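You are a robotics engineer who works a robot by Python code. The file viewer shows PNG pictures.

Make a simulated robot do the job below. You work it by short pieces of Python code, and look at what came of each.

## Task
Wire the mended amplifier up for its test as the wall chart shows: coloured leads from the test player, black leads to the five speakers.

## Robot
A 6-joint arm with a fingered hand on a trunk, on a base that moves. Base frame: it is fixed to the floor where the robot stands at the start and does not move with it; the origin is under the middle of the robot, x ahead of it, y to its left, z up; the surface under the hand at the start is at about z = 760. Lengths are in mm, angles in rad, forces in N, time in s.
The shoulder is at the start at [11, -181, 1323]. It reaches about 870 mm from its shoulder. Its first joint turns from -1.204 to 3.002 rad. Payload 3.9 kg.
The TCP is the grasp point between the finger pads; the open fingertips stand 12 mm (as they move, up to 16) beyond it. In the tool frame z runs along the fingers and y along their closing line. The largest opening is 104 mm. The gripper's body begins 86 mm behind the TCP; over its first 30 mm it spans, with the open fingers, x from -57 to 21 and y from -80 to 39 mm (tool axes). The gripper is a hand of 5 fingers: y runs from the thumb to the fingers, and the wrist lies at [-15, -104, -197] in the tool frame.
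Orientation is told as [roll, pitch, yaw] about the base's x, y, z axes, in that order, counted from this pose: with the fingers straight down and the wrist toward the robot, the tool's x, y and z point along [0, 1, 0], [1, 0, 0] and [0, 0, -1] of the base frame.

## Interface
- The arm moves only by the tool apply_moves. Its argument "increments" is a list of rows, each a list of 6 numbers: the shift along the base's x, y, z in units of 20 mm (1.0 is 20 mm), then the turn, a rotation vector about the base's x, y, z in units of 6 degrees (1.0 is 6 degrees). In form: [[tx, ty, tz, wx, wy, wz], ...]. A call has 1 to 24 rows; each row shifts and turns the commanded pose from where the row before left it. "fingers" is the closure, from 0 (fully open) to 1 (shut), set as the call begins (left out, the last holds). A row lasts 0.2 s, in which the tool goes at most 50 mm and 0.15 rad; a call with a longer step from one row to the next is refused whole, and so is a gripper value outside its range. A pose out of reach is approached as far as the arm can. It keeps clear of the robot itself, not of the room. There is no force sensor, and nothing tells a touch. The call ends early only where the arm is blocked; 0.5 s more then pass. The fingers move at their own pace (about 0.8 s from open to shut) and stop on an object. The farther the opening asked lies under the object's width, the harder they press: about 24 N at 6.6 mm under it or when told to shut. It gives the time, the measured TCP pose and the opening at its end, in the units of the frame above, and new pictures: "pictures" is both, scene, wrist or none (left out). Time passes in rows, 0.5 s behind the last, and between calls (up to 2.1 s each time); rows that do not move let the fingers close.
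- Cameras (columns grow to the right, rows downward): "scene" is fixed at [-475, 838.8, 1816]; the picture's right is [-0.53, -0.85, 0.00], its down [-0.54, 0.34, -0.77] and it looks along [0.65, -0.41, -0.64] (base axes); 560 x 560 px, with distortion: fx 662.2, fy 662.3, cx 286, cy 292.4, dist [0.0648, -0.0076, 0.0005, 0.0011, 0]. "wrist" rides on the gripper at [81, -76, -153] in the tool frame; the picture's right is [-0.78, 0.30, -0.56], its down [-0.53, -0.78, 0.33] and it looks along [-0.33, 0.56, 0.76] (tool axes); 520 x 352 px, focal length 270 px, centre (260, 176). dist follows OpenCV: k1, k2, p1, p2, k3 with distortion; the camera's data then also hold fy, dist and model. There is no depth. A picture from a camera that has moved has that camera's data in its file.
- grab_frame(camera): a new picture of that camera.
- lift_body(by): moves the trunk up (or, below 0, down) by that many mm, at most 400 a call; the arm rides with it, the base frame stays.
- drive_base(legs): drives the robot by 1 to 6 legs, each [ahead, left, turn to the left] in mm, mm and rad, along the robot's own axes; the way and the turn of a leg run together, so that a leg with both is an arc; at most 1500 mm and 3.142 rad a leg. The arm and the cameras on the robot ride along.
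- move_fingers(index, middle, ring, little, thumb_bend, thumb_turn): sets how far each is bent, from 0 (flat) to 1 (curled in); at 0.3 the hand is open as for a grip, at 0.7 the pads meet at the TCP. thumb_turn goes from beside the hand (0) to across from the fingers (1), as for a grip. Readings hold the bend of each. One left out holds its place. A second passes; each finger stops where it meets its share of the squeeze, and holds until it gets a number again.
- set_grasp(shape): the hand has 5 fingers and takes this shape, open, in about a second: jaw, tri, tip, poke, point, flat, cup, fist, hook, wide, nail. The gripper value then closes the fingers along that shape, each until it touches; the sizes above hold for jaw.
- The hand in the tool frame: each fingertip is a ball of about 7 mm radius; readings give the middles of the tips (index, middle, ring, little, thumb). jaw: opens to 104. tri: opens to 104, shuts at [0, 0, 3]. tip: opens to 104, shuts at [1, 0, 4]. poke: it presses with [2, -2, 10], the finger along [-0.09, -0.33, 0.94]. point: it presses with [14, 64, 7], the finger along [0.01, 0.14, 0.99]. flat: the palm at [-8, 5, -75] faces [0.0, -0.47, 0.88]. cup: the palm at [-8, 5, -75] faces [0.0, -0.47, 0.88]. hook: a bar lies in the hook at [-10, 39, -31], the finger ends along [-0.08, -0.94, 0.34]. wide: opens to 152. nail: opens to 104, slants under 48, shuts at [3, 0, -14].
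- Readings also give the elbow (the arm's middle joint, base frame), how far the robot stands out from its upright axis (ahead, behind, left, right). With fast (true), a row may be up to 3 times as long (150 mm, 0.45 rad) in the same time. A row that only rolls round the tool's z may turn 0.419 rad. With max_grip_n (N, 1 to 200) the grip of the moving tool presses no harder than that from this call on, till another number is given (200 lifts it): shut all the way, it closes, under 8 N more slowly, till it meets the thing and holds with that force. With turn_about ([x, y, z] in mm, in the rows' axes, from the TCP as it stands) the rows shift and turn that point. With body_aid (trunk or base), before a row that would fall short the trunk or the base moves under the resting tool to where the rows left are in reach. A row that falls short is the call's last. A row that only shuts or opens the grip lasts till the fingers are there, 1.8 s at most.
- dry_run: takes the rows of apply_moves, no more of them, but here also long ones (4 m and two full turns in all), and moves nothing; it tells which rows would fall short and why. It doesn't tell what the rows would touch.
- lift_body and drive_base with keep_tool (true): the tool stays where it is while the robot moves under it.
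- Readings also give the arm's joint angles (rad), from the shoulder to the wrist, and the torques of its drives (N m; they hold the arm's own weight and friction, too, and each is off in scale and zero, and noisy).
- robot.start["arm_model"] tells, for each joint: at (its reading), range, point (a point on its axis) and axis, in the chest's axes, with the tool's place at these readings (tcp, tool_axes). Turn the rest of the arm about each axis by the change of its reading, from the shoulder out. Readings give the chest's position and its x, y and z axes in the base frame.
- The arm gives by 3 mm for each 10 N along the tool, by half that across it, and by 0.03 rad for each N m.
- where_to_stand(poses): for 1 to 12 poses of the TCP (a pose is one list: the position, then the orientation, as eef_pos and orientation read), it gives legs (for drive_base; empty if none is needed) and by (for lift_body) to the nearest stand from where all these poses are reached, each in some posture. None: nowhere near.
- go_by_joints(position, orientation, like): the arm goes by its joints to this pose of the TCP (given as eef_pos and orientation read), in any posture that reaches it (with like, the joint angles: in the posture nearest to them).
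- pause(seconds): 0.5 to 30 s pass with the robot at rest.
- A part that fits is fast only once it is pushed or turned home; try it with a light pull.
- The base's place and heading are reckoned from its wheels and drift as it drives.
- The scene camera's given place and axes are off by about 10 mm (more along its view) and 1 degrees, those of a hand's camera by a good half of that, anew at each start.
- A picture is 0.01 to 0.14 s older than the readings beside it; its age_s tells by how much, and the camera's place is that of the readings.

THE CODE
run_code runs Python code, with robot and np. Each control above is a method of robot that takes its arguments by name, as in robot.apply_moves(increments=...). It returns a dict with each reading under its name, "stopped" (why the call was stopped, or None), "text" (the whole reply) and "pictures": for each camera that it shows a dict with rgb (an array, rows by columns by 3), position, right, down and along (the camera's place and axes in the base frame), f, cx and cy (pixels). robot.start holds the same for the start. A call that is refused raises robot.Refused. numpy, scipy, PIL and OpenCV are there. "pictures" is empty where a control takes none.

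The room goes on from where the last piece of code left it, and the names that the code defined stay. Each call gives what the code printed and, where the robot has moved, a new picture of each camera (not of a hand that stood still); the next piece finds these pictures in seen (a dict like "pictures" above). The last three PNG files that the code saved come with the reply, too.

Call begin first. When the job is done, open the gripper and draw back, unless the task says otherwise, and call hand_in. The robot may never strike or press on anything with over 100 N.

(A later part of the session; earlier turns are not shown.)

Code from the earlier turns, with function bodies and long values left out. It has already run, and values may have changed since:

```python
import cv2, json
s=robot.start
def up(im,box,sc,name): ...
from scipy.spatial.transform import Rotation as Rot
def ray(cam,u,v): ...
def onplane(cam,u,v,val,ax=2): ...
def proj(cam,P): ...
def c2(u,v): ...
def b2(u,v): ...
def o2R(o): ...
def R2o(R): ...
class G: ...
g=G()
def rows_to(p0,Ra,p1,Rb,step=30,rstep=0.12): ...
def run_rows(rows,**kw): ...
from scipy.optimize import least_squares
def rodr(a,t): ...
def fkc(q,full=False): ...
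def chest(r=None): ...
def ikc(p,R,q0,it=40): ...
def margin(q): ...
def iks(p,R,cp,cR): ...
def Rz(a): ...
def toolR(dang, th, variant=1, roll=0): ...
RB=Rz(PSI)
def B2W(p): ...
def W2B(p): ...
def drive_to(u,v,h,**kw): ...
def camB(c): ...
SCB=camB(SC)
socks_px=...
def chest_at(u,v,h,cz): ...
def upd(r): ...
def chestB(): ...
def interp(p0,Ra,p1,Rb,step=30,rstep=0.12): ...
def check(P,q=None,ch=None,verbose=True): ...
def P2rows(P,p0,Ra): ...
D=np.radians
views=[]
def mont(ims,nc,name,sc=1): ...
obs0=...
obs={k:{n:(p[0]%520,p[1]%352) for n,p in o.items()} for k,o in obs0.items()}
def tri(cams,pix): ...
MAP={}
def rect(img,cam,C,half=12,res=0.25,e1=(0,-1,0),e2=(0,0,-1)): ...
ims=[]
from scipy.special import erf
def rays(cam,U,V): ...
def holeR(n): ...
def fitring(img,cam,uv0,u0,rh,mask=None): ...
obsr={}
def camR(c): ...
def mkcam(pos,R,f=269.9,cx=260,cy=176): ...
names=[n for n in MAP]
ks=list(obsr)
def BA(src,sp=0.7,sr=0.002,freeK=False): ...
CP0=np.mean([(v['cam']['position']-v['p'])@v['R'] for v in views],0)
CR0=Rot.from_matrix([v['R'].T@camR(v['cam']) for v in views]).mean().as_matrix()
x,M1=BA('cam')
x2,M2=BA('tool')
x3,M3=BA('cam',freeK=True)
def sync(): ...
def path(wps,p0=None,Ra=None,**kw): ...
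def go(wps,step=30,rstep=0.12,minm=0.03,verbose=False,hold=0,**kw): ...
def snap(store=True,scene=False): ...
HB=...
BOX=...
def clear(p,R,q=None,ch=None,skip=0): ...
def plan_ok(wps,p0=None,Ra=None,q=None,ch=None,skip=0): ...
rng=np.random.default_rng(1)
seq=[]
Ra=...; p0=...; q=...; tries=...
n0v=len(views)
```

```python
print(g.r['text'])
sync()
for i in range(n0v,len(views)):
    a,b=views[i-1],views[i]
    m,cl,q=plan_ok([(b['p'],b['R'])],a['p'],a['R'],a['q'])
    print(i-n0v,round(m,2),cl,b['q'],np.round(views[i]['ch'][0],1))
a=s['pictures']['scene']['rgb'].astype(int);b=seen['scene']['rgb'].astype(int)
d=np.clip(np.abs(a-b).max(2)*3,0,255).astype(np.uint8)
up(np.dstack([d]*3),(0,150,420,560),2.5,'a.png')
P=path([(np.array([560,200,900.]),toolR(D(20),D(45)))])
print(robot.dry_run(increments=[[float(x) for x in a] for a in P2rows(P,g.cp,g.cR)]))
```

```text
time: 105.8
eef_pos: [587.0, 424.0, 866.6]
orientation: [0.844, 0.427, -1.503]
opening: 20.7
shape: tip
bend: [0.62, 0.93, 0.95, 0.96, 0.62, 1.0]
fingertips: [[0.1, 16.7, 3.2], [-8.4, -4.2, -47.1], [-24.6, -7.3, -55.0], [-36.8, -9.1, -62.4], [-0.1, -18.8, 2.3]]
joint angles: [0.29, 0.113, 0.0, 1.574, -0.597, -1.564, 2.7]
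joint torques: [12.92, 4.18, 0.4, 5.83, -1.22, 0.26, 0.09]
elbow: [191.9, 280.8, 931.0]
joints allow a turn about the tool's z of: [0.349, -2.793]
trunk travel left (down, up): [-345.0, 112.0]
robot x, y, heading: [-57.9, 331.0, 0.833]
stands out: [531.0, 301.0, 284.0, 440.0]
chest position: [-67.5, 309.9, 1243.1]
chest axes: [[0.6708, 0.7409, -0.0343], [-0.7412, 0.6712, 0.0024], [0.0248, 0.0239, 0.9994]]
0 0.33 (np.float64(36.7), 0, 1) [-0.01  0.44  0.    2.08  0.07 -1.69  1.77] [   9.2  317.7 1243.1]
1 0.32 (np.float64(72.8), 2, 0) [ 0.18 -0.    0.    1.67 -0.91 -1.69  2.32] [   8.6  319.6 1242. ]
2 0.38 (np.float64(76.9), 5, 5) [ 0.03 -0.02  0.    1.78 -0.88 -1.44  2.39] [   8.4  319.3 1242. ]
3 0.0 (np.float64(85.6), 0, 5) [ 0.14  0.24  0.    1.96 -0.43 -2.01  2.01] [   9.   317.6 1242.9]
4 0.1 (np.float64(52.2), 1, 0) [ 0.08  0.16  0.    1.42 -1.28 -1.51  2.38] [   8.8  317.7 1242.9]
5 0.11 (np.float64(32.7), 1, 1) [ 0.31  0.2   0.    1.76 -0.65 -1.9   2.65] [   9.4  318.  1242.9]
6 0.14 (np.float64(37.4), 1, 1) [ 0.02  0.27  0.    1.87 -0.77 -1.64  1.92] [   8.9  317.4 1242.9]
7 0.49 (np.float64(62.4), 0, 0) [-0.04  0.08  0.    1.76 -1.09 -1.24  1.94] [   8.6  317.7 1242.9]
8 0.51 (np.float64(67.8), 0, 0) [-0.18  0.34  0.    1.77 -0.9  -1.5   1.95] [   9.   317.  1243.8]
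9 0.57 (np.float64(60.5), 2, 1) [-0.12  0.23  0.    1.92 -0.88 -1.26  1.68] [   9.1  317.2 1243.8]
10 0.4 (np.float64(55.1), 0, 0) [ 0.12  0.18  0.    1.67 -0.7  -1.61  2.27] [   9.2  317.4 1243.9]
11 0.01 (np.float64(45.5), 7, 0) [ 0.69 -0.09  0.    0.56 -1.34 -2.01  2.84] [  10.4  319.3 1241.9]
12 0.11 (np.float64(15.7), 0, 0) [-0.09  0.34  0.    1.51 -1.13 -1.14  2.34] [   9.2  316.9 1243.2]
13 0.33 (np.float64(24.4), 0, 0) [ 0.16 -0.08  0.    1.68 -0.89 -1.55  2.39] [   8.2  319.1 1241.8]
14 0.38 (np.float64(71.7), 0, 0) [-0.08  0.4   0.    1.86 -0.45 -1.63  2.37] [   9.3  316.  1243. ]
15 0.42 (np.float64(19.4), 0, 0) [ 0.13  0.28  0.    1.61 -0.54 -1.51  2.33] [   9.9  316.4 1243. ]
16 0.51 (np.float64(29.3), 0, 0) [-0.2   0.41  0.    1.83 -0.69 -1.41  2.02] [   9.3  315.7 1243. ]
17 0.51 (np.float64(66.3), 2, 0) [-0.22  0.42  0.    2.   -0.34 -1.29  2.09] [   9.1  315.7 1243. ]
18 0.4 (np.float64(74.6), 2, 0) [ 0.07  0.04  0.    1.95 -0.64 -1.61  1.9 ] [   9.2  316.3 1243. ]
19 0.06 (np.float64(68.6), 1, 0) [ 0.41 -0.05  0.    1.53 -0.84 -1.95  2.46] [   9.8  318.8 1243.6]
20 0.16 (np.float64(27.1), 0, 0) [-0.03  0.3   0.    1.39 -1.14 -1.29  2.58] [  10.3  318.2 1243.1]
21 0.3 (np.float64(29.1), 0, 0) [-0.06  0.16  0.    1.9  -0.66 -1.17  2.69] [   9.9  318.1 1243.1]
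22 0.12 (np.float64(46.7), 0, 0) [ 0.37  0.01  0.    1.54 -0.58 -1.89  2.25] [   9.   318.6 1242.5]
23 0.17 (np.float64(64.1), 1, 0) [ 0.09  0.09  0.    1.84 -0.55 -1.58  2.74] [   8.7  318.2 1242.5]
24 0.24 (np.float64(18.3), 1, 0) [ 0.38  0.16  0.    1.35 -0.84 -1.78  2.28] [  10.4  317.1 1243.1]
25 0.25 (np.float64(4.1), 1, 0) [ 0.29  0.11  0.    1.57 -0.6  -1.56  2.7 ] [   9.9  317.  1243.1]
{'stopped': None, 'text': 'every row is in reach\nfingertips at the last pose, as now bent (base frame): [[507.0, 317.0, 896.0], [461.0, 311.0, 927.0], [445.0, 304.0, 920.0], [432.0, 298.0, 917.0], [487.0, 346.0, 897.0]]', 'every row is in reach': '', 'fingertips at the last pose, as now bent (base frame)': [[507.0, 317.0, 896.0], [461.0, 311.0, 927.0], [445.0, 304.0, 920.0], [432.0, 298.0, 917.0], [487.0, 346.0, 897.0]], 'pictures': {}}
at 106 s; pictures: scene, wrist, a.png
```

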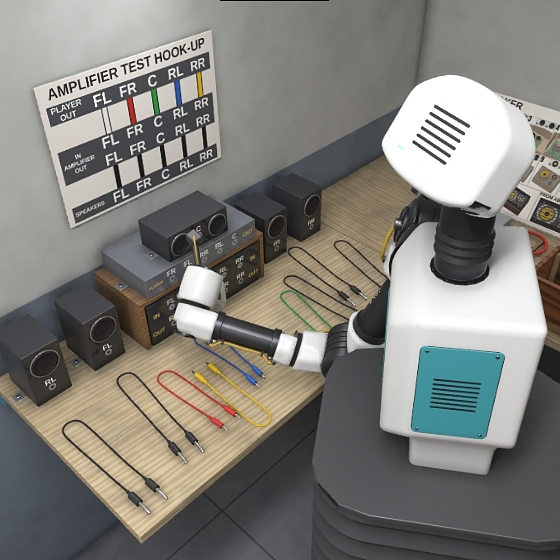

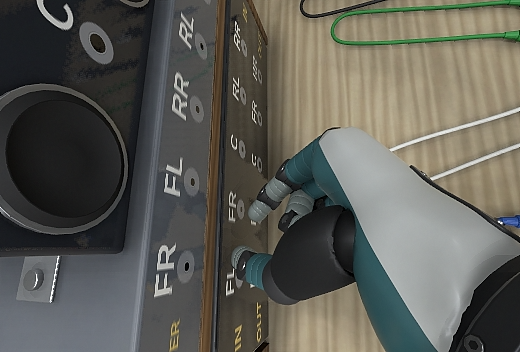

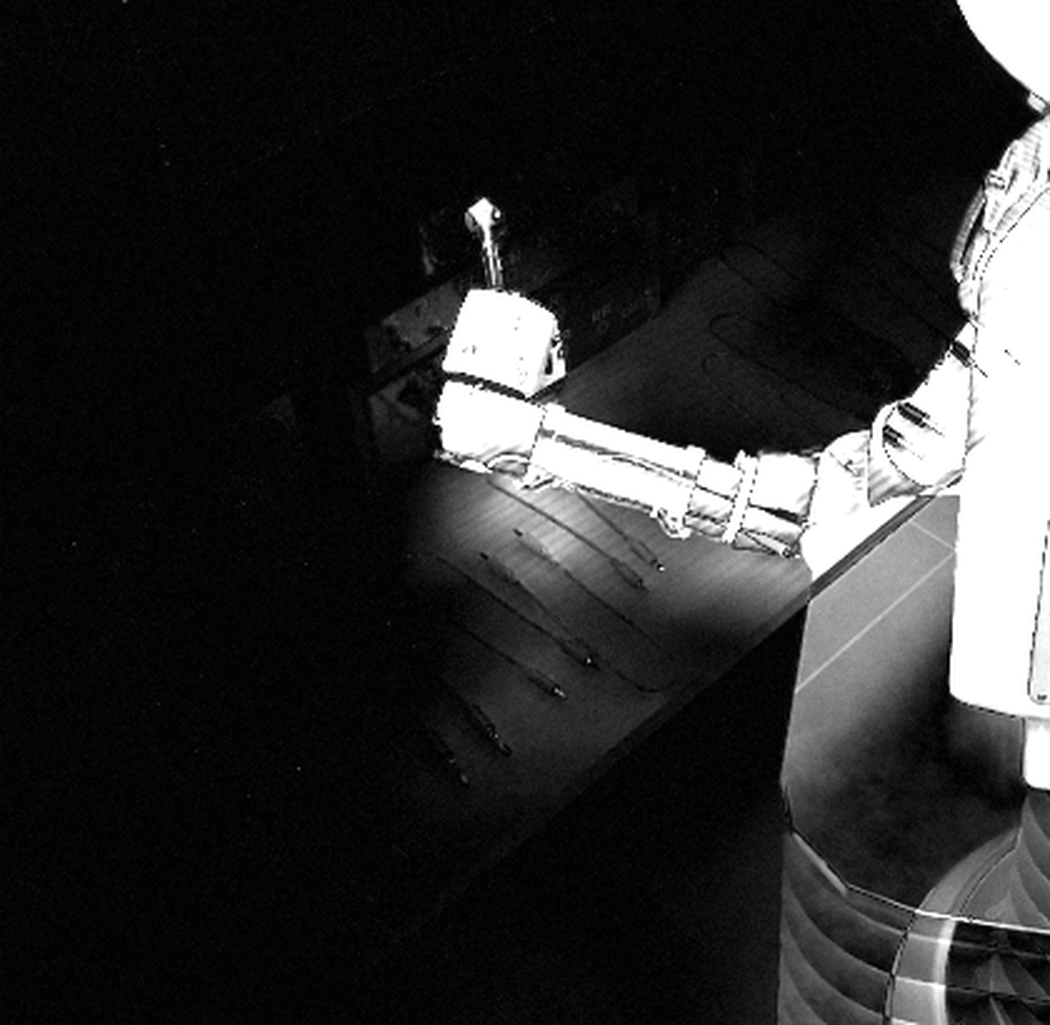

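```python
def fl(rows): return [[float(x) for x in a] for a in rows]
def go(wps,step=30,rstep=0.12,minm=0.02,verbose=False,hold=0,tol=4.5,rtol=1.5,dry=True,**kw):
    P=path(wps,step=step,rstep=rstep); m,q=check(P,verbose=verbose)
    if m<minm: 
        check(P); raise RuntimeError('path not ok')
    P=P+[P[-1]]*hold
    for i in range(0,len(P),24):
        Q=P[i:i+24]; rows=fl(P2rows(Q,g.cp,g.cR))
        if dry:
            t=robot.dry_run(increments=rows)['text']
            if not t.startswith('every row is in reach'): raise RuntimeError('dry: '+t)
        r=upd(robot.apply_moves(increments=rows,**kw))
        e=g.p-Q[-1][0]; er=np.degrees(Rot.from_matrix(g.R@Q[-1][1].T).as_rotvec())
        odd=[l for l in r['text'].split('\n') if l.split(':')[0] not in KNOWN]
        if odd: print('NOTE',odd)
        if r.get('stopped') or np.linalg.norm(e)>tol or np.linalg.norm(er)>rtol:
            print('at',g.p,'err',e,er); g.lastcmd=Q[-1]; sync(); raise RuntimeError('off plan')
        g.cp,g.cR=Q[-1]; g.errs.append(np.r_[e,er])
    if verbose: print('at',g.p,'err',e,er)
    return r
KNOWN={l.split(':')[0] for l in g.r['text'].split('\n')}
go([(g.cp+[-60,0,10],g.cR),(np.array([560,200,900.]),toolR(D(20),D(45)))],verbose=True)
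st=np.array([v['rgb'].astype(float).mean(2) for v in views[n0v:]])
poly=np.array([(520,352),(378,352),(355,284),(300,306),(270,303),(243,283),(228,262),(232,245),(248,242),(245,208),(280,163),(325,124),(365,124),(420,163),(520,225)])
HM=np.zeros((352,520),np.uint8);cv2.fillPoly(HM,[poly],1);HM=cv2.dilate(HM,np.ones((5,5)))>0
HE=x[:6].copy()
def camfix(v,he=None):
    he=HE if he is None else he
    R=Rot.from_matrix(camR(v['cam'])).as_matrix()
    return mkcam(v['cam']['position']+R@he[:3],R@Rot.from_rotvec(he[3:]).as_matrix())
MAP=dict(M1)
def findrings(img,cam,MP,mask=HM,mincos=0.3,maxd=4):
    out={}
    for n,P in MP.items():
        d=P-cam['position'];L=np.linalg.norm(d)
        if d@cam['along']<20 or d[0]/L<mincos or L>420: continue
        uv=proj(cam,P)[0]
        if not(4<uv[0]<515 and 4<uv[1]<347): continue
        a=np.linspace(0,2*np.pi,12); b=np.round(proj(cam,P+np.c_[0*a,9*np.cos(a),9*np.sin(a)])).astype(int)
        if b.min()<0 or b[:,0].max()>519 or b[:,1].max()>351 or mask[b[:,1],b[:,0]].any(): continue
        with np.errstate(all='ignore'): f=fitring(img,cam,uv,P[0],holeR(n),mask)
        if f and np.linalg.norm(f[0]-uv)<maxd and f[2][1]-f[2][0]>18 and f[2][1]-f[2][2]>30 and f[1]<0.25*(f[2][1]-min(f[2][0],f[2][2])): out[n]=f[0]
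    return out
MP={n:P for n,P in MAP.items() if n!='S_FR'}
obsr={}
for k,v in enumerate(views):
    o=findrings(v['rgb'],camfix(v),MP)
    if len(o)>=3: obsr[k]=o
print({k:len(o) for k,o in obsr.items()})
names=list(MP);ks=list(obsr)
import io,contextlib
def quiet(f,*a,**k):
    b=io.StringIO()
    with contextlib.redirect_stdout(b): r=f(*a,**k)
    print(b.getvalue().split('\n')[0]); return r
CP0=np.mean([(v['cam']['position']-v['p'])@v['R'] for v in views],0)
CR0=Rot.from_matrix([v['R'].T@camR(v['cam']) for v in views]).mean().as_matrix()
x,M1=quiet(BA,'cam');x2,M2=quiet(BA,'tool')
for xx in (x,x2):
    dv=xx[9:9+6*len(ks)].reshape(-1,6); print(dv[:,:3].std(0),np.degrees(dv[:,3:].std(0)))
for n in names: print(n,M1[n],M2[n])
print(CP0)
```

```text
margin 0.32 jump 0.10 minq6 1.44 [-0.24  0.25  0.    2.14 -0.63 -1.44  2.15]
at [560.42 200.37 899.7 ] err [ 0.42  0.37 -0.3 ] [-0.08 -0.13 -0.11]
{0: 8, 1: 14, 2: 13, 3: 9, 4: 14, 5: 10, 6: 4, 8: 5, 9: 13, 10: 16, 11: 15, 12: 14, 13: 6, 14: 8, 15: 4, 16: 12, 17: 6, 18: 14, 19: 12, 21: 9, 22: 14, 23: 7, 24: 10, 25: 7, 26: 14, 27: 13, 28: 11, 29: 7, 30: 11, 31: 4, 32: 14, 34: 8}
cam cost 48.88486814772297 rms px 0.039979710974161524 he [ 5.16 -2.84 -0.99] [0.24 0.3  1.01] sd [0.44 0.39 0.58] [0.07 0.06 0.08] K [ 0. -0. -0.]
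tool cost 55.19007937799738 rms px 0.04100765445195338 he [ 4.77 -3.67 -1.11] [0.29 0.28 0.99] sd [0.48 0.42 0.63] [0.07 0.06 0.08] K [ 0. -0. -0.]
[0.58 0.33 0.58] [0.04 0.05 0.05]
[0.46 0.62 0.67] [0.05 0.03 0.04]
OUT_RL [692.71 300.55 790.92] [693.23 299.95 791.88]
OUT_FL [692.28 248.53 791.07] [692.86 247.97 791.99]
OUT_C [691.92 196.49 791.06] [692.55 195.93 791.97]
OUT_FR [691.57 144.4  791.04] [692.23 143.85 792.  ]
OUT_RR [691.18  92.42 791.09] [691.92  91.81 792.  ]
IN_FL [692.69 300.49 839.13] [693.21 299.96 839.99]
IN_FR [692.35 248.49 839.07] [692.91 247.97 839.96]
IN_C [691.93 196.48 839.16] [692.55 195.97 840.04]
IN_RL [691.59 144.41 839.14] [692.24 143.9  840.06]
IN_RR [691.21  92.49 839.12] [691.9   91.96 840.06]
P_FR [692.54 288.5  913.2 ] [693.1  288.06 913.95]
P_FL [692.25 242.47 913.14] [692.82 242.03 913.95]
P_RR [691.88 196.46 913.18] [692.5  196.02 914.02]
P_RL [691.54 150.48 913.19] [692.19 150.02 914.06]
P_C [691.17 104.54 913.25] [691.85 104.06 914.15]
S_C [701.95 196.39 975.06] [702.57 196.   975.87]
[  80.16  -76.96 -152.47]
at 108 s; pictures: scene, wrist
```

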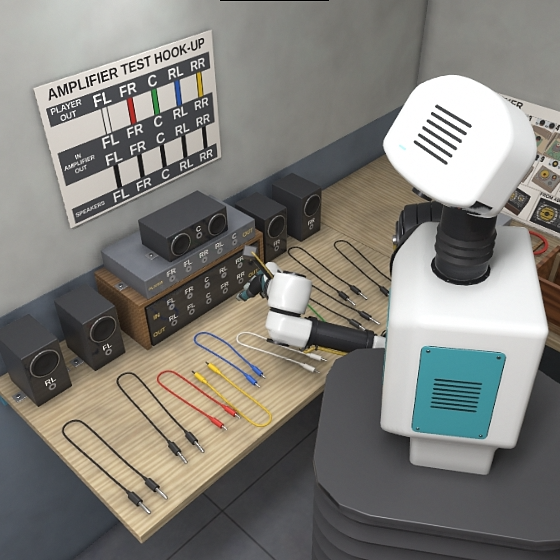

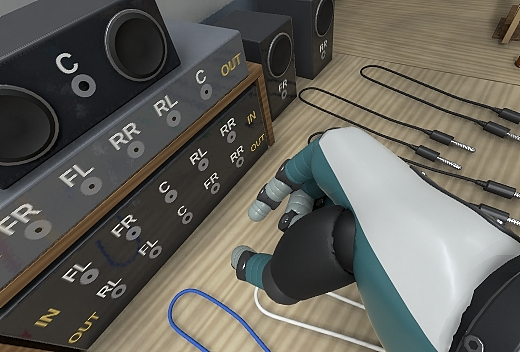

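```python
UF=692.5
MAP={}
for i,n in enumerate(['RL','FL','C','FR','RR']): MAP['OUT_'+n]=np.array([UF,300-52*i,792.])
for i,n in enumerate(['FL','FR','C','RL','RR']): MAP['IN_'+n]=np.array([UF,300-52*i,840.])
for i,n in enumerate(['FR','FL','RR','RL','C']): MAP['P_'+n]=np.array([UF,288-46*i,914.])
MAP['S_C']=np.array([UF+10,196,976.])
def pnp(o,cam,MP=MAP,sp=5,sr=0.02):
    R=camR(cam);p=cam['position'];X=np.array([MP[n] for n in o]);U=np.array([o[n] for n in o])
    f=lambda x:mkcam(p+x[:3],Rot.from_rotvec(x[3:]).as_matrix()@R)
    r=least_squares(lambda x:np.r_[((proj(f(x),X)-U)/0.06).ravel(),x[:3]/sp,x[3:]/sr],np.zeros(6),loss='soft_l1',x_scale=[1,1,1,.005,.005,.005])
    return f(r.x),np.abs(proj(f(r.x),X)-U).max()
KK=[k for k in obsr if len(obsr[k])>=7]
TC={k:pnp(obsr[k],camfix(views[k]))[0] for k in KK}
def fkB(v):
    cp,cR=v['ch'];p,R=fkc(v['q']);return cp+cR@p,cR@R
def hefit(get,kk,label):
    def res(x):
        Rm=Rot.from_rotvec(x[9:12]).as_matrix();out=[]
        for k in kk:
            p,R=get(views[k]);c=TC[k]
            pc=Rm@(p+R@(CP0+x[:3])-MAP['OUT_C'])+MAP['OUT_C']+x[6:9];Rc=Rm@R@CR0@Rot.from_rotvec(x[3:6]).as_matrix()
            er=Rot.from_matrix(Rc@camR(c).T).as_rotvec()
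            ep=pc-c['position']
            out.append(np.r_[ep,er*500])
        return np.array(out)
    r=least_squares(lambda x:res(x).ravel(),np.zeros(12));x=r.x;e=res(x)
    print(label,'cam in tool',CP0+x[:3],np.degrees(x[3:6]),'world',x[6:9],np.degrees(x[9:]),'sd',e[:,:3].std(0),np.degrees(e[:,3:].std(0)/500))
    return x,e
def from_cam(v):
    Rc=Rot.from_matrix(camR(v['cam'])).as_matrix();R=Rc@CR0.T;return v['cam']['position']-R@CP0,R
def both(v):
    p,R=from_cam(v);return (p+v['p'])/2,Rot.from_matrix([R,v['R']]).mean().as_matrix()
hefit(lambda v:(v['p'],v['R']),KK,'tool');hefit(from_cam,KK,'cam');xh,e=hefit(both,KK,'both');hefit(fkB,[k for k in KK if k>=9],'fk');
```

```text
tool cam in tool [  78.91  -73.35 -156.98] [0.28 0.33 0.98] world [-0.05  0.1   0.11] [ 0.06 -0.02  0.4 ] sd [0.48 0.67 0.76] [0.04 0.05 0.05]
cam cam in tool [  78.16  -74.02 -157.05] [0.23 0.34 0.99] world [ 0.7  -0.64  0.75] [ 0.   -0.04  0.4 ] sd [0.63 0.34 0.6 ] [0.05 0.06 0.05]
both cam in tool [  78.54  -73.68 -157.01] [0.26 0.34 0.98] world [ 0.33 -0.27  0.43] [ 0.03 -0.03  0.4 ] sd [0.38 0.34 0.47] [0.04 0.05 0.04]
fk cam in tool [  79.78  -73.93 -156.9 ] [0.26 0.3  1.03] world [ 0.99 -2.4  -3.29] [0.15 0.1  0.45] sd [0.46 0.84 0.67] [0.05 0.07 0.05]
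at 108 s; pictures: none, as the robot has not moved
```

```python
CPT=CP0+xh[:3]; CRT=CR0@Rot.from_rotvec(xh[3:6]).as_matrix()
# frame M:  pM = F.R@pW + F.t
class F: pass
F.R=Rz(xh[11])@RB.T; F.t=MAP['OUT_C']+xh[6:9]-Rz(xh[11])@MAP['OUT_C']; F.obs=[]
def W2B(p): return F.R@np.array(p,float)+F.t
def B2W(p): return F.R.T@(np.array(p,float)-F.t)
def upd(r):
    g.r=r; g.pw=np.array(r['eef_pos'],float); g.Rw=o2R(r['orientation']); g.q=np.array(r['joint angles'])
    g.p=W2B(g.pw); g.R=F.R@g.Rw; g.tips=np.array(r['fingertips'])
    if r.get('stopped'): print('STOPPED',r['stopped'])
    return r
def chestB():
    cp,cR=chest(); return W2B(cp),F.R@cR
def P2rows(P,p0,Ra):
    rows=[]
    for p,R in P:
        rows.append(list(np.r_[F.R.T@(p-p0)/20,F.R.T@Rot.from_matrix(R@Ra.T).as_rotvec()/np.radians(6)])); p0,Ra=p,R
    return rows
def camB(c):
    d=dict(c); d['position']=W2B(c['position'])
    for k in('right','down','along'): d[k]=F.R@c[k]
    return d
def baseM():
    x,y,a=g.r['robot x, y, heading']; p=W2B([x,y,0]); return p[0],p[1],a+np.arctan2(F.R[1,0],F.R[0,0])
def drive_to(u,v,h,**kw):
    bu,bv,bh=baseM(); d=Rz(-bh)@np.array([u-bu,v-bv,0]); legs=[]
    if np.hypot(d[0],d[1])>3: legs.append([float(d[0]),float(d[1]),0.])
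    if abs(h-bh)>0.02: legs.append([0.,0.,float(h-bh)])
    if legs: upd(robot.drive_base(legs=legs,**kw)); F.obs=[]
    sync(); print('base',np.array(baseM()),'tcp',g.p)
upd(g.r); sync()
def snap(store=True,scene=False):
    c=robot.grab_frame(camera='wrist')['pictures']['wrist']
    Rc=Rot.from_matrix(camR(c)).as_matrix()@CR0.T; pc=c['position']-Rc@CP0
    v=dict(rgb=c['rgb'],pw=(pc+g.pw)/2,Rw=Rot.from_matrix([Rc,g.Rw]).mean().as_matrix(),cp=g.cp.copy(),cR=g.cR.copy(),tips=g.tips.copy(),q=g.q.copy(),tq=np.array(g.r['joint torques']))
    place(v)
    if scene: v['scene']=robot.grab_frame(camera='scene')['pictures']['scene']['rgb']
    if store: views.append(v)
    return v
def place(v):
    v['p']=W2B(v['pw']);v['R']=F.R@v['Rw'];v['cam']=mkcam(v['p']+v['R']@CPT,v['R']@CRT); return v
TCAM=mkcam(CPT,CRT)
def top(v,C,half=(45,30),res=0.15,z=None,ang=0):
    e1=np.array([np.cos(ang),np.sin(ang),0]);e2=np.array([np.sin(ang),-np.cos(ang),0])
    X,Y=np.meshgrid(np.arange(-half[0],half[0]+1e-6,res),np.arange(-half[1],half[1]+1e-6,res))
    P=np.array(C,float)+X.reshape(-1,1)*e1+Y.reshape(-1,1)*e2
    uv=proj(v['cam'],P).astype(np.float32)
    return cv2.remap(v['rgb'],uv[:,0].reshape(X.shape),uv[:,1].reshape(X.shape),cv2.INTER_CUBIC)
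def look_pose(T,R,px=(170,200),dist=190):
    c=mkcam(np.zeros(3),R@CRT); return np.array(T,float)-ray(c,*px)*dist-R@CPT
T=np.array([548,340,766.]); vy=[]
for R,px,dist in [(toolR(D(0),D(30)),(160,190),215),(toolR(D(45),D(25),1,D(20)),(130,190),205),(toolR(D(100),D(20),1,D(0)),(130,190),205),(toolR(D(150),D(20),1,D(0)),(130,190),205)]:
    p=look_pose(T,R,px,dist); m,cl,q=plan_ok([(p,R)],skip=2); print(p,round(m,2),cl)
    if m>0.1 and cl[0]>15 and p[2]>790:
        try: go([(p,R)],hold=2); vy.append(snap())
        except RuntimeError as e: print(e)
mont([v['rgb'] for v in vy],2,'a.png',1.5)
mont([top(v,T,(50,40),0.15) for v in vy],2,'b.png')
```

```text
[472.63 350.36 769.05] 0.02 (np.float64(14.5), 6, 5)
[486.57 276.52 762.95] 0.36 (np.float64(3.6), 2, 5)
[565.68 253.56 771.34] 0.37 (np.float64(23.8), 6, 5)
[625.58 297.99 771.34] 0.37 (np.float64(-22.0), 4, 0)
Traceback (most recent call last):
  File "code17", line 58, in <module>
    mont([v['rgb'] for v in vy],2,'a.png',1.5)
    ~~~~^^^^^^^^^^^^^^^^^^^^^^^^^^^^^^^^^^^^^^
  File "code10", line 7, in mont
    h,w=ims[0].shape[:2]; nr=-(-len(ims)//nc); M=np.zeros((nr*h,nc*w,3),np.uint8)
        ~~~^^^
IndexError: list index out of range
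at 108 s; pictures: none, as the robot has not moved
```

```python
vy=[]
for R,px,dist in [(toolR(D(10),D(35)),(160,190),250),(toolR(D(45),D(25),1,D(20)),(130,190),255),(toolR(D(100),D(20),1,D(0)),(130,190),245),(toolR(D(140),D(15),1,D(0)),(130,190),245)]:
    p=look_pose(T,R,px,dist); m,cl,q=plan_ok([(p,R)],skip=2); print(p,round(m,2),cl)
    if m>0.1 and cl[0]>15 and p[2]>790:
        try: go([(p,R)],hold=2); vy.append(snap())
        except RuntimeError as e: print(e)
mont([v['rgb'] for v in vy],2,'a.png',1.3)
mont([top(v,T,(50,40),0.15) for v in vy],2,'b.png')
```

```text
[453.41 347.74 790.16] -0.06 (np.float64(31.4), 5, 5)
[470.83 263.46 808.57] 0.27 (np.float64(49.2), 2, 5)
[554.29 238.06 806.41] 0.29 (np.float64(51.1), 2, 5)
[615.35 268.47 815.1 ] 0.54 (np.float64(-21.2), 4, 0)
at 113 s; pictures: scene, wrist, a.png, b.png
```

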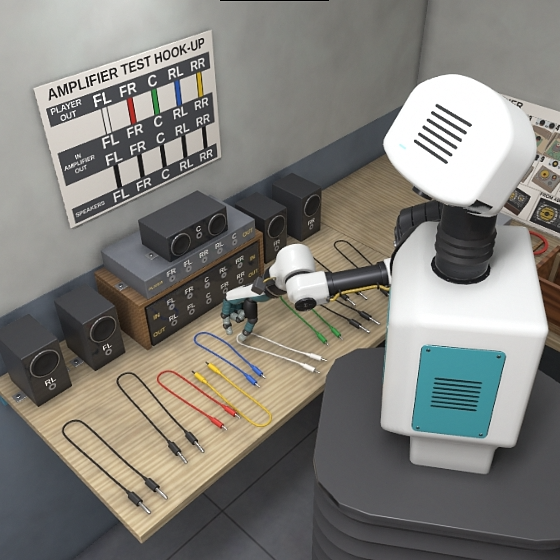

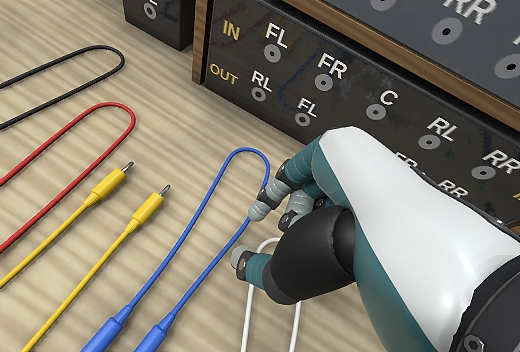

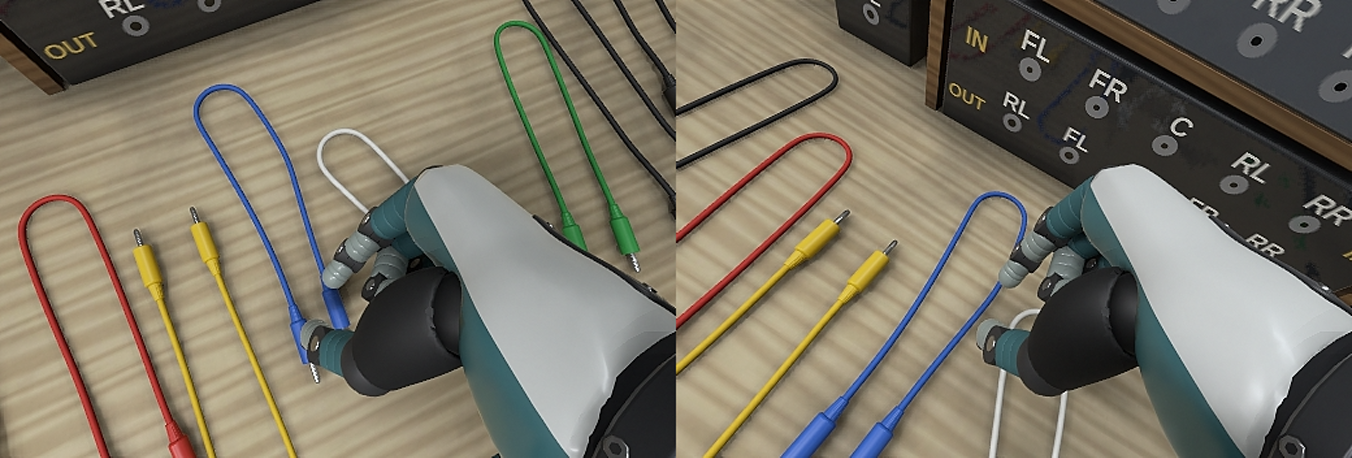

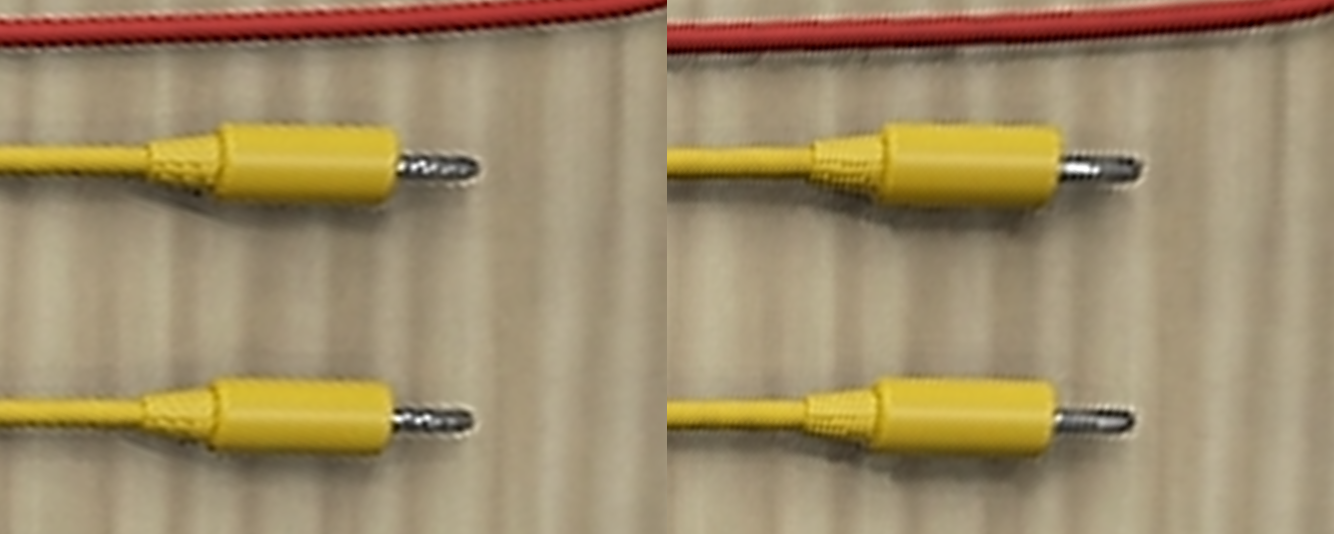

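```python
# scene camera pose from the socket map
X=np.array([MAP[n] for n in MAP]);U=np.array([b2(*socks_px[n]) for n in MAP])
def sccam(x):
    c=dict(SCB);R=Rot.from_rotvec(x[3:]).as_matrix()
    c['position']=SCB['position']+x[:3]
    for k in('right','down','along'): c[k]=R@SCB[k]
    return c
ex=[(c2(556,548),[543,355,765.5]),(c2(602,514),[542,317,765.5])]
o=least_squares(lambda x:np.r_[((proj(sccam(x),X)-U)/0.25).ravel(),((proj(sccam(x),[e[1] for e in ex])-[e[0] for e in ex])/0.6).ravel(),x[:3]/12,x[3:]/0.02],np.zeros(6),x_scale=[1,1,1,.001,.001,.001])
SCM=sccam(o.x);print(o.x[:3],np.degrees(o.x[3:]),np.abs(o.fun[:36]).max())
for n,p in dict(corner=c2(352,1105),edge=c2(1360,285),RLa=b2(155,985),RLb=b2(287,902),FLa=b2(383,841),FLb=b2(500,770),FRa=b2(1064,413),FRb=b2(1147,362),RRa=b2(1205,323),RRb=b2(1282,278),baf1=(430,246),baf2=(457,233),poster=(436,188),coil=(431,263),roomcorner=(413,138),wall=(0,378)).items():
    print(n,onplane(SCM,*p,760))
b=onplane(SCM,430,246,760);print('baffle top',onplane(SCM,434,216,b[0],0))
for n in ('S_RL','S_FL','S_FR','S_RR'): print(n,onplane(SCM,*b2(*socks_px[n]),792))
print('spk top',onplane(SCM,*b2(332,660),722,0),'C top',onplane(SCM,*b2(668,308),702.5,0),onplane(SCM,*b2(904,186),702.5,0),'player top',onplane(SCM,*b2(580,477),692.5,0))
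PL={}
for n,p in dict(k1a=(333,975),k1b=(392,927),k2a=(471,800),k2b=(531,765),ra=(618,710),rb=(667,670),ya=(556,548),yb=(602,514),ba=(740,558),bb=(762,530),wa=(943,518),wb=(965,480),ga=(987,413),gb=(1035,393),k3a=(1103,363),k3b=(1138,333),k4a=(1063,267),k4b=(1101,243),k5a=(1205,247),k5b=(1248,230)).items():
    PL[n]=onplane(SCM,*c2(*p),766.5);print(n,PL[n])
```

```text
[-6.32 -4.63  0.  ] [ 0.46  0.22 -0.24] 2.13310908973682
corner [340.82 659.22 760.  ]
edge [ 333.49 -193.64  760.  ]
RLa [724.26 629.3  760.  ]
RLb [724.7  552.67 760.  ]
FLa [725.42 493.24 760.  ]
FLb [724.16 418.08 760.  ]
FRa [727.59 -29.21 760.  ]
FRb [ 726.93 -107.01  760.  ]
RRa [ 729.11 -166.53  760.  ]
RRb [ 726.61 -242.86  760.  ]
baf1 [ 459.08 -385.47  760.  ]
baf2 [ 440.15 -486.51  760.  ]
poster [ 615.75 -645.34  760.  ]
coil [ 414.44 -324.74  760.  ]
roomcorner [ 855.46 -862.9   760.  ]
wall [851.58 644.37 760.  ]
baffle top [ 459.08 -379.43  858.81]
S_RL [721.21 592.44 792.  ]
S_FL [721.72 457.28 792.  ]
S_FR [723.9  -65.25 792.  ]
S_RR [ 723.06 -200.47  792.  ]
spk top [722.   495.72 897.38] C top [ 702.5   279.16 1014.  ] [ 702.5   113.48 1011.98] player top [692.5  354.33 950.3 ]
k1a [402.16 624.78 766.5 ]
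k1b [402.88 587.07 766.5 ]
k2a [435.71 508.72 766.5 ]
k2b [429.96 471.07 766.5 ]
ra [423.61 412.38 766.5 ]
rb [424.82 373.56 766.5 ]
ya [544.2 355.8 766.5]
yb [545.25 317.69 766.5 ]
ba [456.81 284.19 766.5 ]
bb [463.65 258.81 766.5 ]
wa [389.75 174.49 766.5 ]
wb [401.68 140.72 766.5 ]
ga [431.69  85.71 766.5 ]
gb [421.37  49.87 766.5 ]
k3a [407.48  -3.33 766.5 ]
k3b [409.29 -42.73 766.5 ]
k4a [490.08 -60.68 766.5 ]
k4b [487.5  -99.23 766.5 ]
k5a [ 431.77 -146.14  766.5 ]
k5b [ 421.21 -182.14  766.5 ]
at 113 s; pictures: none, as the robot has not moved
```

```python
BOX=[((689,14,700),(850,380,890)),((692,38,888),(850,355,951)),((702,113,940),(820,280,1014)),((722,415,700),(850,632,900)),((722,-245,700),(850,-26,900)),((335,-900,600),(850,662,760)),((850,-900,0),(1000,900,2000)),((420,-500,700),(480,-370,865)),((300,-900,700),(640,-630,1100))]
MAP2={'S_RL':np.array([722.5,592.4,792]),'S_FL':np.array([722.5,457.3,792]),'S_FR':np.array([722.5,-65.3,792]),'S_RR':np.array([722.5,-200.5,792])}
ALL={**MAP,**MAP2}
def chest_for(u,v,h,dz=0):
    bu,bv,bh=baseM();cp,cR=chestB();Rr=Rz(h-bh)
    return np.array([u,v,dz])+Rr@(cp-[bu,bv,0]),Rr@cR
PINCH=np.array([0.1,-0.3,3.9])
def tcp_for(P,R,pt=PINCH): return np.array(P,float)-R@pt
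def bestq(p,R,ch):
    best=None
    for q0 in ([0.2,0.5,0,1.6,0,-1.4,1.0],[0.3,1.2,0,1.2,1.2,-1.4,-1.],[0.2,0.3,0,1.5,-.6,-1.5,2.2]):
        q,ok=ikc(ch[1].T@(p-ch[0]),ch[1].T@R,q0)
        if ok and q[5]<0 and (best is None or margin(q)>margin(best)): best=q
        if best is not None and margin(best)>0: break
    return best
def turn_wps(p0,a0,p1,a1,th,n=None):
    n=n or max(1,int(abs(a1-a0)/0.6)+1)
    return [(np.array(p0)+(np.array(p1)-p0)*k/n,toolR(a0+(a1-a0)*k/n,th)) for k in range(1,n+1)]
def study(C,a,sock,th,vs,hs,dz=0,u=15):
    R=toolR(a,th);pp=tcp_for(C,R);Ri=toolR(0,th);pi=tcp_for(ALL[sock]-[14,0,0],Ri)
    for h in hs:
        line=[]
        for v in vs:
            ch=chest_for(u,v,h,dz);q=bestq(pp,R,ch);q2=bestq(pi,Ri,ch)
            s1='%5.2f/%3.0f'%(margin(q),clear(pp,R,q,ch,4)[0]) if q is not None else '    -    '
            s2='%5.2f/%4.2f'%(margin(q2),q2[1]) if q2 is not None else '    -     '
            line.append(s1+' '+s2)
        print('h%.1f '%h+' | '.join(line))
for th in (30,38):
  for dz in (0,-60):
    print('th',th,'dz',dz)
    study(PL['k5a'],np.pi,'S_RR',D(th),(-200,-100,0,100,200),(0.4,0.6,0.8,1.0),dz)
```

```text
th 30 dz 0
h0.4  0.15/ 15  0.26/-0.15 |  0.16/ 15  0.40/-0.01 |  0.22/ 15  0.57/0.17 |  0.24/ 15  0.76/0.36 |  0.16/ 15  0.90/0.54
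h0.6  0.31/ 15  0.43/0.03 |  0.45/ 15  0.54/0.19 |  0.60/ 15  0.57/0.40 |  0.64/ 15  0.65/0.62 |  0.48/ 15  0.65/0.82
h0.8  0.64/ 15  0.42/0.23 |  0.74/ 15  0.40/0.43 |  0.45/ 15  0.46/0.67 |  0.06/ 15  0.30/0.95 |  0.20/ 15  0.12/1.19
h1.0  0.67/ 15  0.28/0.47 | -0.00/ 15  0.29/0.72 |     -     -0.02/1.08 | -0.62/ 15     -      | -0.09/ 15     -     
th 30 dz -60
h0.4  0.04/ 15  0.24/-0.16 |  0.10/ 15  0.39/-0.01 |  0.21/ 15  0.55/0.18 |  0.28/ 15  0.60/0.40 |  0.21/ 15  0.72/0.61
h0.6  0.26/  1  0.41/0.03 |  0.48/ 15  0.39/0.22 |  0.74/ 15  0.41/0.45 |  0.35/ 15  0.49/0.71 |  0.21/ 15  0.60/0.98
h0.8  0.59/ 15  0.27/0.26 |  0.61/ 15  0.25/0.49 |     -      0.31/0.81 |     -         -      |     -         -     
h1.0  0.33/ 15  0.12/0.54 |     -      0.17/0.89 |     -         -      |     -         -      |     -         -     
th 38 dz 0
h0.4  0.12/  8  0.25/-0.15 |  0.09/  8  0.39/-0.01 |  0.10/  8  0.56/0.16 |  0.08/  8  0.71/0.36 | -0.01/  8  0.73/0.54
h0.6  0.26/  8  0.42/0.01 |  0.33/  8  0.55/0.18 |  0.40/  8  0.57/0.38 |  0.39/  8  0.53/0.61 |  0.21/  8  0.46/0.81
h0.8  0.53/  8  0.42/0.21 |  0.71/  8  0.44/0.41 |  0.64/  8  0.34/0.65 |  0.42/  8  0.15/0.91 |  0.42/  8 -0.07/1.14
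h1.0  0.81/  8  0.31/0.44 |  0.36/  8  0.18/0.68 | -0.10/  8 -0.11/1.00 | -0.08/  8     -      |  0.22/  8     -     
th 38 dz -60
h0.4  0.01/  8  0.23/-0.17 |  0.03/  8  0.38/-0.02 |  0.08/  8  0.58/0.18 |  0.09/  8  0.70/0.40 | -0.01/  8  0.81/0.62
h0.6  0.21/ -1  0.42/0.01 |  0.35/  8  0.49/0.20 |  0.50/  8  0.50/0.44 |  0.53/  8  0.56/0.71 |  0.36/  8  0.40/0.99
h0.8  0.58/  7  0.35/0.24 |  0.73/  8  0.33/0.47 |     -      0.34/0.78 |     -         -      | -0.14/  8     -     
h1.0  0.60/  8  0.20/0.51 |     -      0.14/0.84 |     -         -      |     -         -      | -0.36/  8     -
at 113 s; pictures: none, as the robot has not moved
```

```python
TH=D(33)
def safe_go(wps,minc=10,skip=0,**kw):
    m,cl,q=plan_ok(wps,skip=skip)
    if m<0.02 or cl[0]<minc: raise RuntimeError('unsafe plan %s %s'%(m,cl))
    return go(wps,**kw)
def reframe(dR,dt):
    # new M coords = dR@old+dt
    F.R=dR@F.R;F.t=dR@F.t+dt
    g.cp=dR@g.cp+dt;g.cR=dR@g.cR;g.p=dR@g.p+dt;g.R=dR@g.R
def localize(v,MP=None,maxd=25,mask=HM,show=True):
    MP=MP or MAP; place(v); cam=v['cam']
    # coarse search of a shift in u,v by ring template score
    gray=cv2.GaussianBlur(v['rgb'].astype(np.float32).mean(2),(0,0),0.6);a=np.linspace(0,2*np.pi,10,endpoint=False);circ=np.c_[0*a,np.cos(a),np.sin(a)]
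    vis=[n for n,P in MP.items() if (P-cam['position'])@cam['along']>30 and np.linalg.norm(P-cam['position'])<400]
    def samp(P):
        uv=np.round(proj(cam,P)).astype(int);ok=(uv[:,0]>=0)&(uv[:,0]<520)&(uv[:,1]>=0)&(uv[:,1]<352);uv[~ok]=0;ok&=~mask[uv[:,1],uv[:,0]]
        return gray[uv[:,1],uv[:,0]],ok
    best=(-1e9,np.zeros(3))
    if not F.obs and vis:
        X=np.array([MP[n] for n in vis]);Pi=(X[:,None]+5.7*circ).reshape(-1,3);Po=(X[:,None]+10*circ).reshape(-1,3)
        for du in np.arange(-maxd,maxd+.1,1.5):
            for dv in np.arange(-maxd,maxd+.1,1.5):
                d=np.array([du,dv,0]);i,o1=samp(Pi+d);o,o2=samp(Po+d);c,o3=samp(X+d)
                ok=(o1&o2).reshape(-1,10).all(1)&o3;i=i.reshape(-1,10);o=o.reshape(-1,10)
                sc=np.clip(np.minimum(np.percentile(i,20,axis=1)-np.median(o,1),np.percentile(i,20,axis=1)-c+15),0,50)[ok].sum()
                if sc>best[0]: best=(sc,d)
    o=findrings(v['rgb'],cam,{n:MP[n]+best[1] for n in vis},mask,mincos=0.22,maxd=3)
    if not o:
        print('no rings');return None
    F.obs.append((v,o))
    def res(x):
        dR=Rz(x[2]);out=[]
        for j,(w,oo) in enumerate(F.obs):
            place(w);dv=x[3+6*j:9+6*j];p=dR@(w['p']-g.p)+g.p+[x[0],x[1],0]+dv[:3];R=Rot.from_rotvec(dv[3:]).as_matrix()@dR@w['R']
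            c=mkcam(p+R@CPT,R@CRT);e=proj(c,[MP[n] if n in MP else ALL[n] for n in oo])-np.array(list(oo.values()))
            out+=[e.ravel()/0.08,dv[:3]/0.45,dv[3:]/0.0008];w['pm'],w['Rm'],w['res']=p,R,np.abs(e).max()
        return np.concatenate(out+[x[:2]/30,x[2:3]/0.03])
    F.obs=F.obs[-6:]
    x0=np.zeros(3+6*len(F.obs));x0[:2]=-best[1][:2]
    r=least_squares(res,x0,x_scale='jac');r=least_squares(res,r.x,loss='soft_l1',x_scale='jac');x=r.x;res(x)
    dR=Rz(x[2]);reframe(dR,g.p-dR@g.p+[x[0],x[1],0])
    for w,oo in F.obs: place(w)
    v['camm']=mkcam(v['pm']+v['Rm']@CPT,v['Rm']@CRT)
    if show: print('loc',len(o),'rings shift',x[:2],'%.2f deg'%np.degrees(x[2]),'res %.2f'%v['res'],'view dev',x[-6:-3],'vs cmd',v['pm']-g.cp,np.degrees(Rot.from_matrix(v['Rm']@g.cR.T).as_rotvec()))
    return o
safe_go([(g.cp+[0,0,60],g.cR),(np.array([500,150,920.]),toolR(D(70),TH))])
drive_to(15,20,0.6)
vr=[]
for p,R in [([570,70,880],toolR(D(50),D(50))),([600,40,850],toolR(D(25),D(55))),([590,-40,840],toolR(D(55),D(55))),([620,-90,830],toolR(D(15),D(55))),([630,-190,830],toolR(D(30),D(55)))]:
    try:
        safe_go([(np.array(p,float),R)],hold=2);v=snap();vr.append(v);localize(v)
    except RuntimeError as e: print(e)
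mont([v['rgb'] for v in vr],3,'a.png')
```

```text
Traceback (most recent call last):
  File "code21", line 47, in <module>
    safe_go([(g.cp+[0,0,60],g.cR),(np.array([500,150,920.]),toolR(D(70),TH))])
    ~~~~~~~^^^^^^^^^^^^^^^^^^^^^^^^^^^^^^^^^^^^^^^^^^^^^^^^^^^^^^^^^^^^^^^^^^^
  File "code21", line 5, in safe_go
    if m<0.02 or cl[0]<minc: raise RuntimeError('unsafe plan %s %s'%(m,cl))
                             ^^^^^^^^^^^^^^^^^^^^^^^^^^^^^^^^^^^^^^^^^^^^^^
RuntimeError: unsafe plan -9 (np.float64(61.4), 4, 0)
at 113 s; pictures: none, as the robot has not moved
```

```python
def trace(wps,p0=None,Ra=None,q=None,ch=None,every=1):
    q=g.q.copy() if q is None else q
    for i,w in enumerate(path(wps,p0,Ra)):
        m,qn=check([w],q,ch,verbose=False)
        if i%every==0 or m<0: print(i,w[0],round(m,2),qn,clear(*w,qn,ch))
        if m<-5: break
        q=qn
print(g.q)
trace([(g.cp+[0,0,60],g.cR),(np.array([500,150,920.]),toolR(D(70),TH))])
```

```text
[-0.4   0.82  0.    2.03  0.42 -0.8   1.  ]
0 [554.29 238.06 836.41] 0.43 [-0.46  0.96  0.    2.08  0.43 -0.77  1.16] (np.float64(61.4), 4, 0)
1 [554.29 238.06 866.41] -9 [-0.46  0.96  0.    2.08  0.43 -0.77  1.16] (np.float64(64.2), 4, 1)
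at 113 s; pictures: none, as the robot has not moved
```

```python
def smin(q):
    pp,RR,pts,axs=fkc(q,True);J=np.r_[np.cross(axs,pp-pts).T/300,axs.T];return np.linalg.svd(J)[1][-1]
print(smin(g.q))
cp,cR=chestB();q=g.q
for dz in range(0,90,10):
    q,ok=ikc(cR.T@(g.cp+[0,0,dz]-cp),cR.T@g.cR,q,200);print(dz,ok,q,round(smin(q),3))
print(robot.dry_run(increments=[[0,0,1,0,0,0]]*5)['text'])
print(fkc(g.q,True)[2])
```

```text
0.23980105111862213
0 True [-0.4   0.81  0.    2.01  0.43 -0.79  0.99] 0.247
10 True [-0.41  0.86  0.    2.04  0.43 -0.78  1.04] 0.219
20 True [-0.43  0.91  0.    2.06  0.43 -0.78  1.09] 0.191
30 True [-0.46  0.96  0.    2.08  0.43 -0.77  1.16] 0.16
40 True [-0.49  1.03  0.    2.1   0.42 -0.75  1.24] 0.125
50 True [-0.54  1.13  0.    2.12  0.39 -0.71  1.35] 0.082
60 False [-0.68  1.34  0.    2.11  0.24 -0.58  1.67] 0.0
70 False [-0.77  1.5   0.    2.11  0.14 -0.49  1.9 ] 0.04
80 False [-0.8   1.58  0.    2.14  0.17 -0.43  1.93] 0.051
would fall short: row 3, 4, 5 (row 3: the arm can't take that pose from this posture; short by 4.0 mm and 0.0 rad; the last pose is in reach with the trunk moved by 50.0 mm; with body_aid the robot looks for a place from which the rows are in reach)
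fingertips at the last pose, as now bent (base frame): [[495.0, 373.0, 901.0], [486.0, 342.0, 947.0], [491.0, 324.0, 949.0], [494.0, 311.0, 951.0], [463.0, 359.0, 902.0]]
[[  39.5  -107.6     1.4 ]
 [  39.5  -177.3     1.6 ]
 [ -21.31 -419.29 -217.91]
 [  75.18 -407.82 -247.09]
 [ 290.02 -396.9  -243.15]
 [ 327.55 -397.23 -283.31]]
at 113 s; pictures: scene, wrist
```

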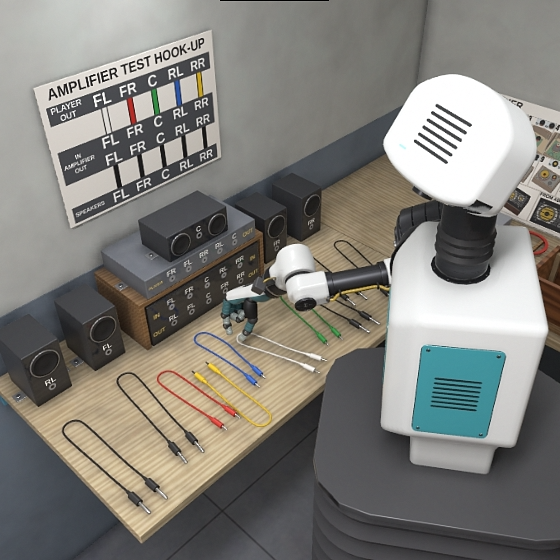

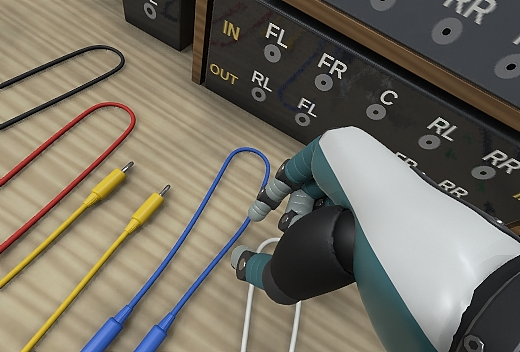

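```python
def qual(q): return min(margin(q),2.5*smin(q),q[1]+0.05)
def plan_ok(wps,p0=None,Ra=None,q=None,ch=None,skip=0):
    q=g.q.copy() if q is None else q; mm=9;cl=(1e9,)
    for w in path(wps,p0,Ra):
        m,qn=check([w],q,ch,verbose=False)
        if m<-5 or np.abs(qn-q).max()>0.55: return -9,cl,q
        q=qn;mm=min(mm,qual(q));c=clear(*w,q,ch,skip)
        if c[0]<cl[0]: cl=c
    return mm,cl,q
for h,dz in ((0.6,0),(0.6,70)):
  ch=chest_for(15,0,h,dz);print('h',h,'dz',dz,' v=-350..150')
  for a in (210,180,135,90,45,0):
    for u in (430,530,630):
        line=[]
        for v in (-350,-250,-150,-50,50,150):
            q=bestq(np.array([u,v,820.]),toolR(D(a),TH),ch)
            line.append('%5.2f'%qual(q) if q is not None else '  -  ')
        print(a,u,' '.join(line))
```

```text
h 0.6 dz 0  v=-350..150
210 430  0.17  0.13 -0.00 -0.13 -0.19 -0.11
210 530   -   -0.20 -0.20 -0.18 -0.06   -  
210 630   -     -     -     -     -     -  
180 430  0.28  0.31  0.50  0.45  0.25  0.17
180 530   -    0.15  0.22  0.20  0.19  0.24
180 630   -     -     -     -     -     -  
135 430   -     -     -    0.37  0.39  0.10
135 530  0.24  0.08  0.31  0.66  0.59  0.26
135 630   -    0.29  0.51  0.66  0.56  0.33
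90 430   -     -     -    0.24 -0.02 -0.39
90 530   -     -     -    0.45  0.25 -0.09
90 630 -0.33 -0.30  0.38  0.72  0.37  0.10
45 430   -     -    0.26 -0.18 -0.51 -0.66
45 530   -     -    0.42  0.12 -0.19 -0.37
45 630   -    0.32  0.66  0.29  0.02 -0.15
0 430   -    0.33 -0.05 -0.35 -0.52 -0.59
0 530   -    0.32  0.18 -0.09 -0.27 -0.38
0 630  0.33  0.43  0.31  0.07 -0.10 -0.21
h 0.6 dz 70  v=-350..150
210 430  0.06  0.06 -0.01 -0.07 -0.05  0.04
210 530   -     -     -     -     -     -  
210 630   -     -     -     -     -     -  
180 430  0.34  0.51  0.51  0.41  0.32  0.14
180 530   -     -    0.22  0.26  0.31  0.10
180 630   -     -     -     -     -     -  
135 430 -0.01 -0.07  0.28  0.57  0.43  0.10
135 530  0.17  0.47  0.62  0.74  0.50  0.23
135 630   -     -    0.35  0.52  0.49  0.30
90 430 -1.42 -1.67 -0.07  0.39 -0.00 -0.30
90 530 -0.69   -    0.37  0.54  0.20 -0.06
90 630  0.41  0.23  0.46  0.58  0.32  0.09
45 430 -0.55  0.17  0.29 -0.10 -0.36 -0.50
45 530 -0.37  0.42  0.45  0.12 -0.13 -0.29
45 630  0.36  0.73  0.52  0.25  0.04 -0.12
0 430  0.03  0.31 -0.03 -0.27 -0.42 -0.50
0 530  0.19  0.44  0.16 -0.07 -0.23 -0.32
0 630  0.42  0.50  0.27  0.07 -0.08   -
at 113 s; pictures: none, as the robot has not moved
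```

```python
safe_go([(np.array([570,200,870.]),toolR(D(50),TH))])
def lift(by,keep=False):
    upd(robot.lift_body(by=by,keep_tool=keep)); sync(); print('chest',chestB()[0],'tcp',g.p)
lift(50)
drive_to(15,20,0.6)
vr=[]
for p,R in [([570,-20,880],toolR(D(75),D(45))),([590,-60,850],toolR(D(60),D(55))),([600,-130,840],toolR(D(55),D(55))),([620,-120,830],toolR(D(15),D(55))),([630,-230,830],toolR(D(35),D(55))),([620,-200,830],toolR(D(10),D(50)))]:
    try:
        safe_go([(np.array(p,float),R)],hold=2);v=snap();vr.append(v);localize(v)
    except RuntimeError as e: print(e)
mont([v['rgb'] for v in vr],3,'a.png')
```

```text
chest [   3.88  308.47 1290.73] tcp [570.49 197.83 918.63]
base [13.51  9.11  0.59] tcp [ 562.38 -116.46  918.83]
loc 8 rings shift [-0.87  5.45] 0.10 deg res 0.05 view dev [-0.    0.    0.77] vs cmd [-0.61 -1.05  1.56] [ 0.11 -0.21  0.02]
loc 6 rings shift [-0.55 -0.58] 0.03 deg res 0.12 view dev [-0.58 -0.51  0.52] vs cmd [-0.94  0.12  0.46] [-0.16 -0.18  0.26]
loc 2 rings shift [ 0.61 -0.18] 0.00 deg res 0.03 view dev [ 0.85 -0.11  0.66] vs cmd [-0.73 -0.6   0.36] [-0.11 -0.16 -0.02]
no rings
unsafe plan -0.048655383574123245 (np.float64(49.1), 5, 5)
no rings
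at 127 s; pictures: scene, wrist, a.png
```

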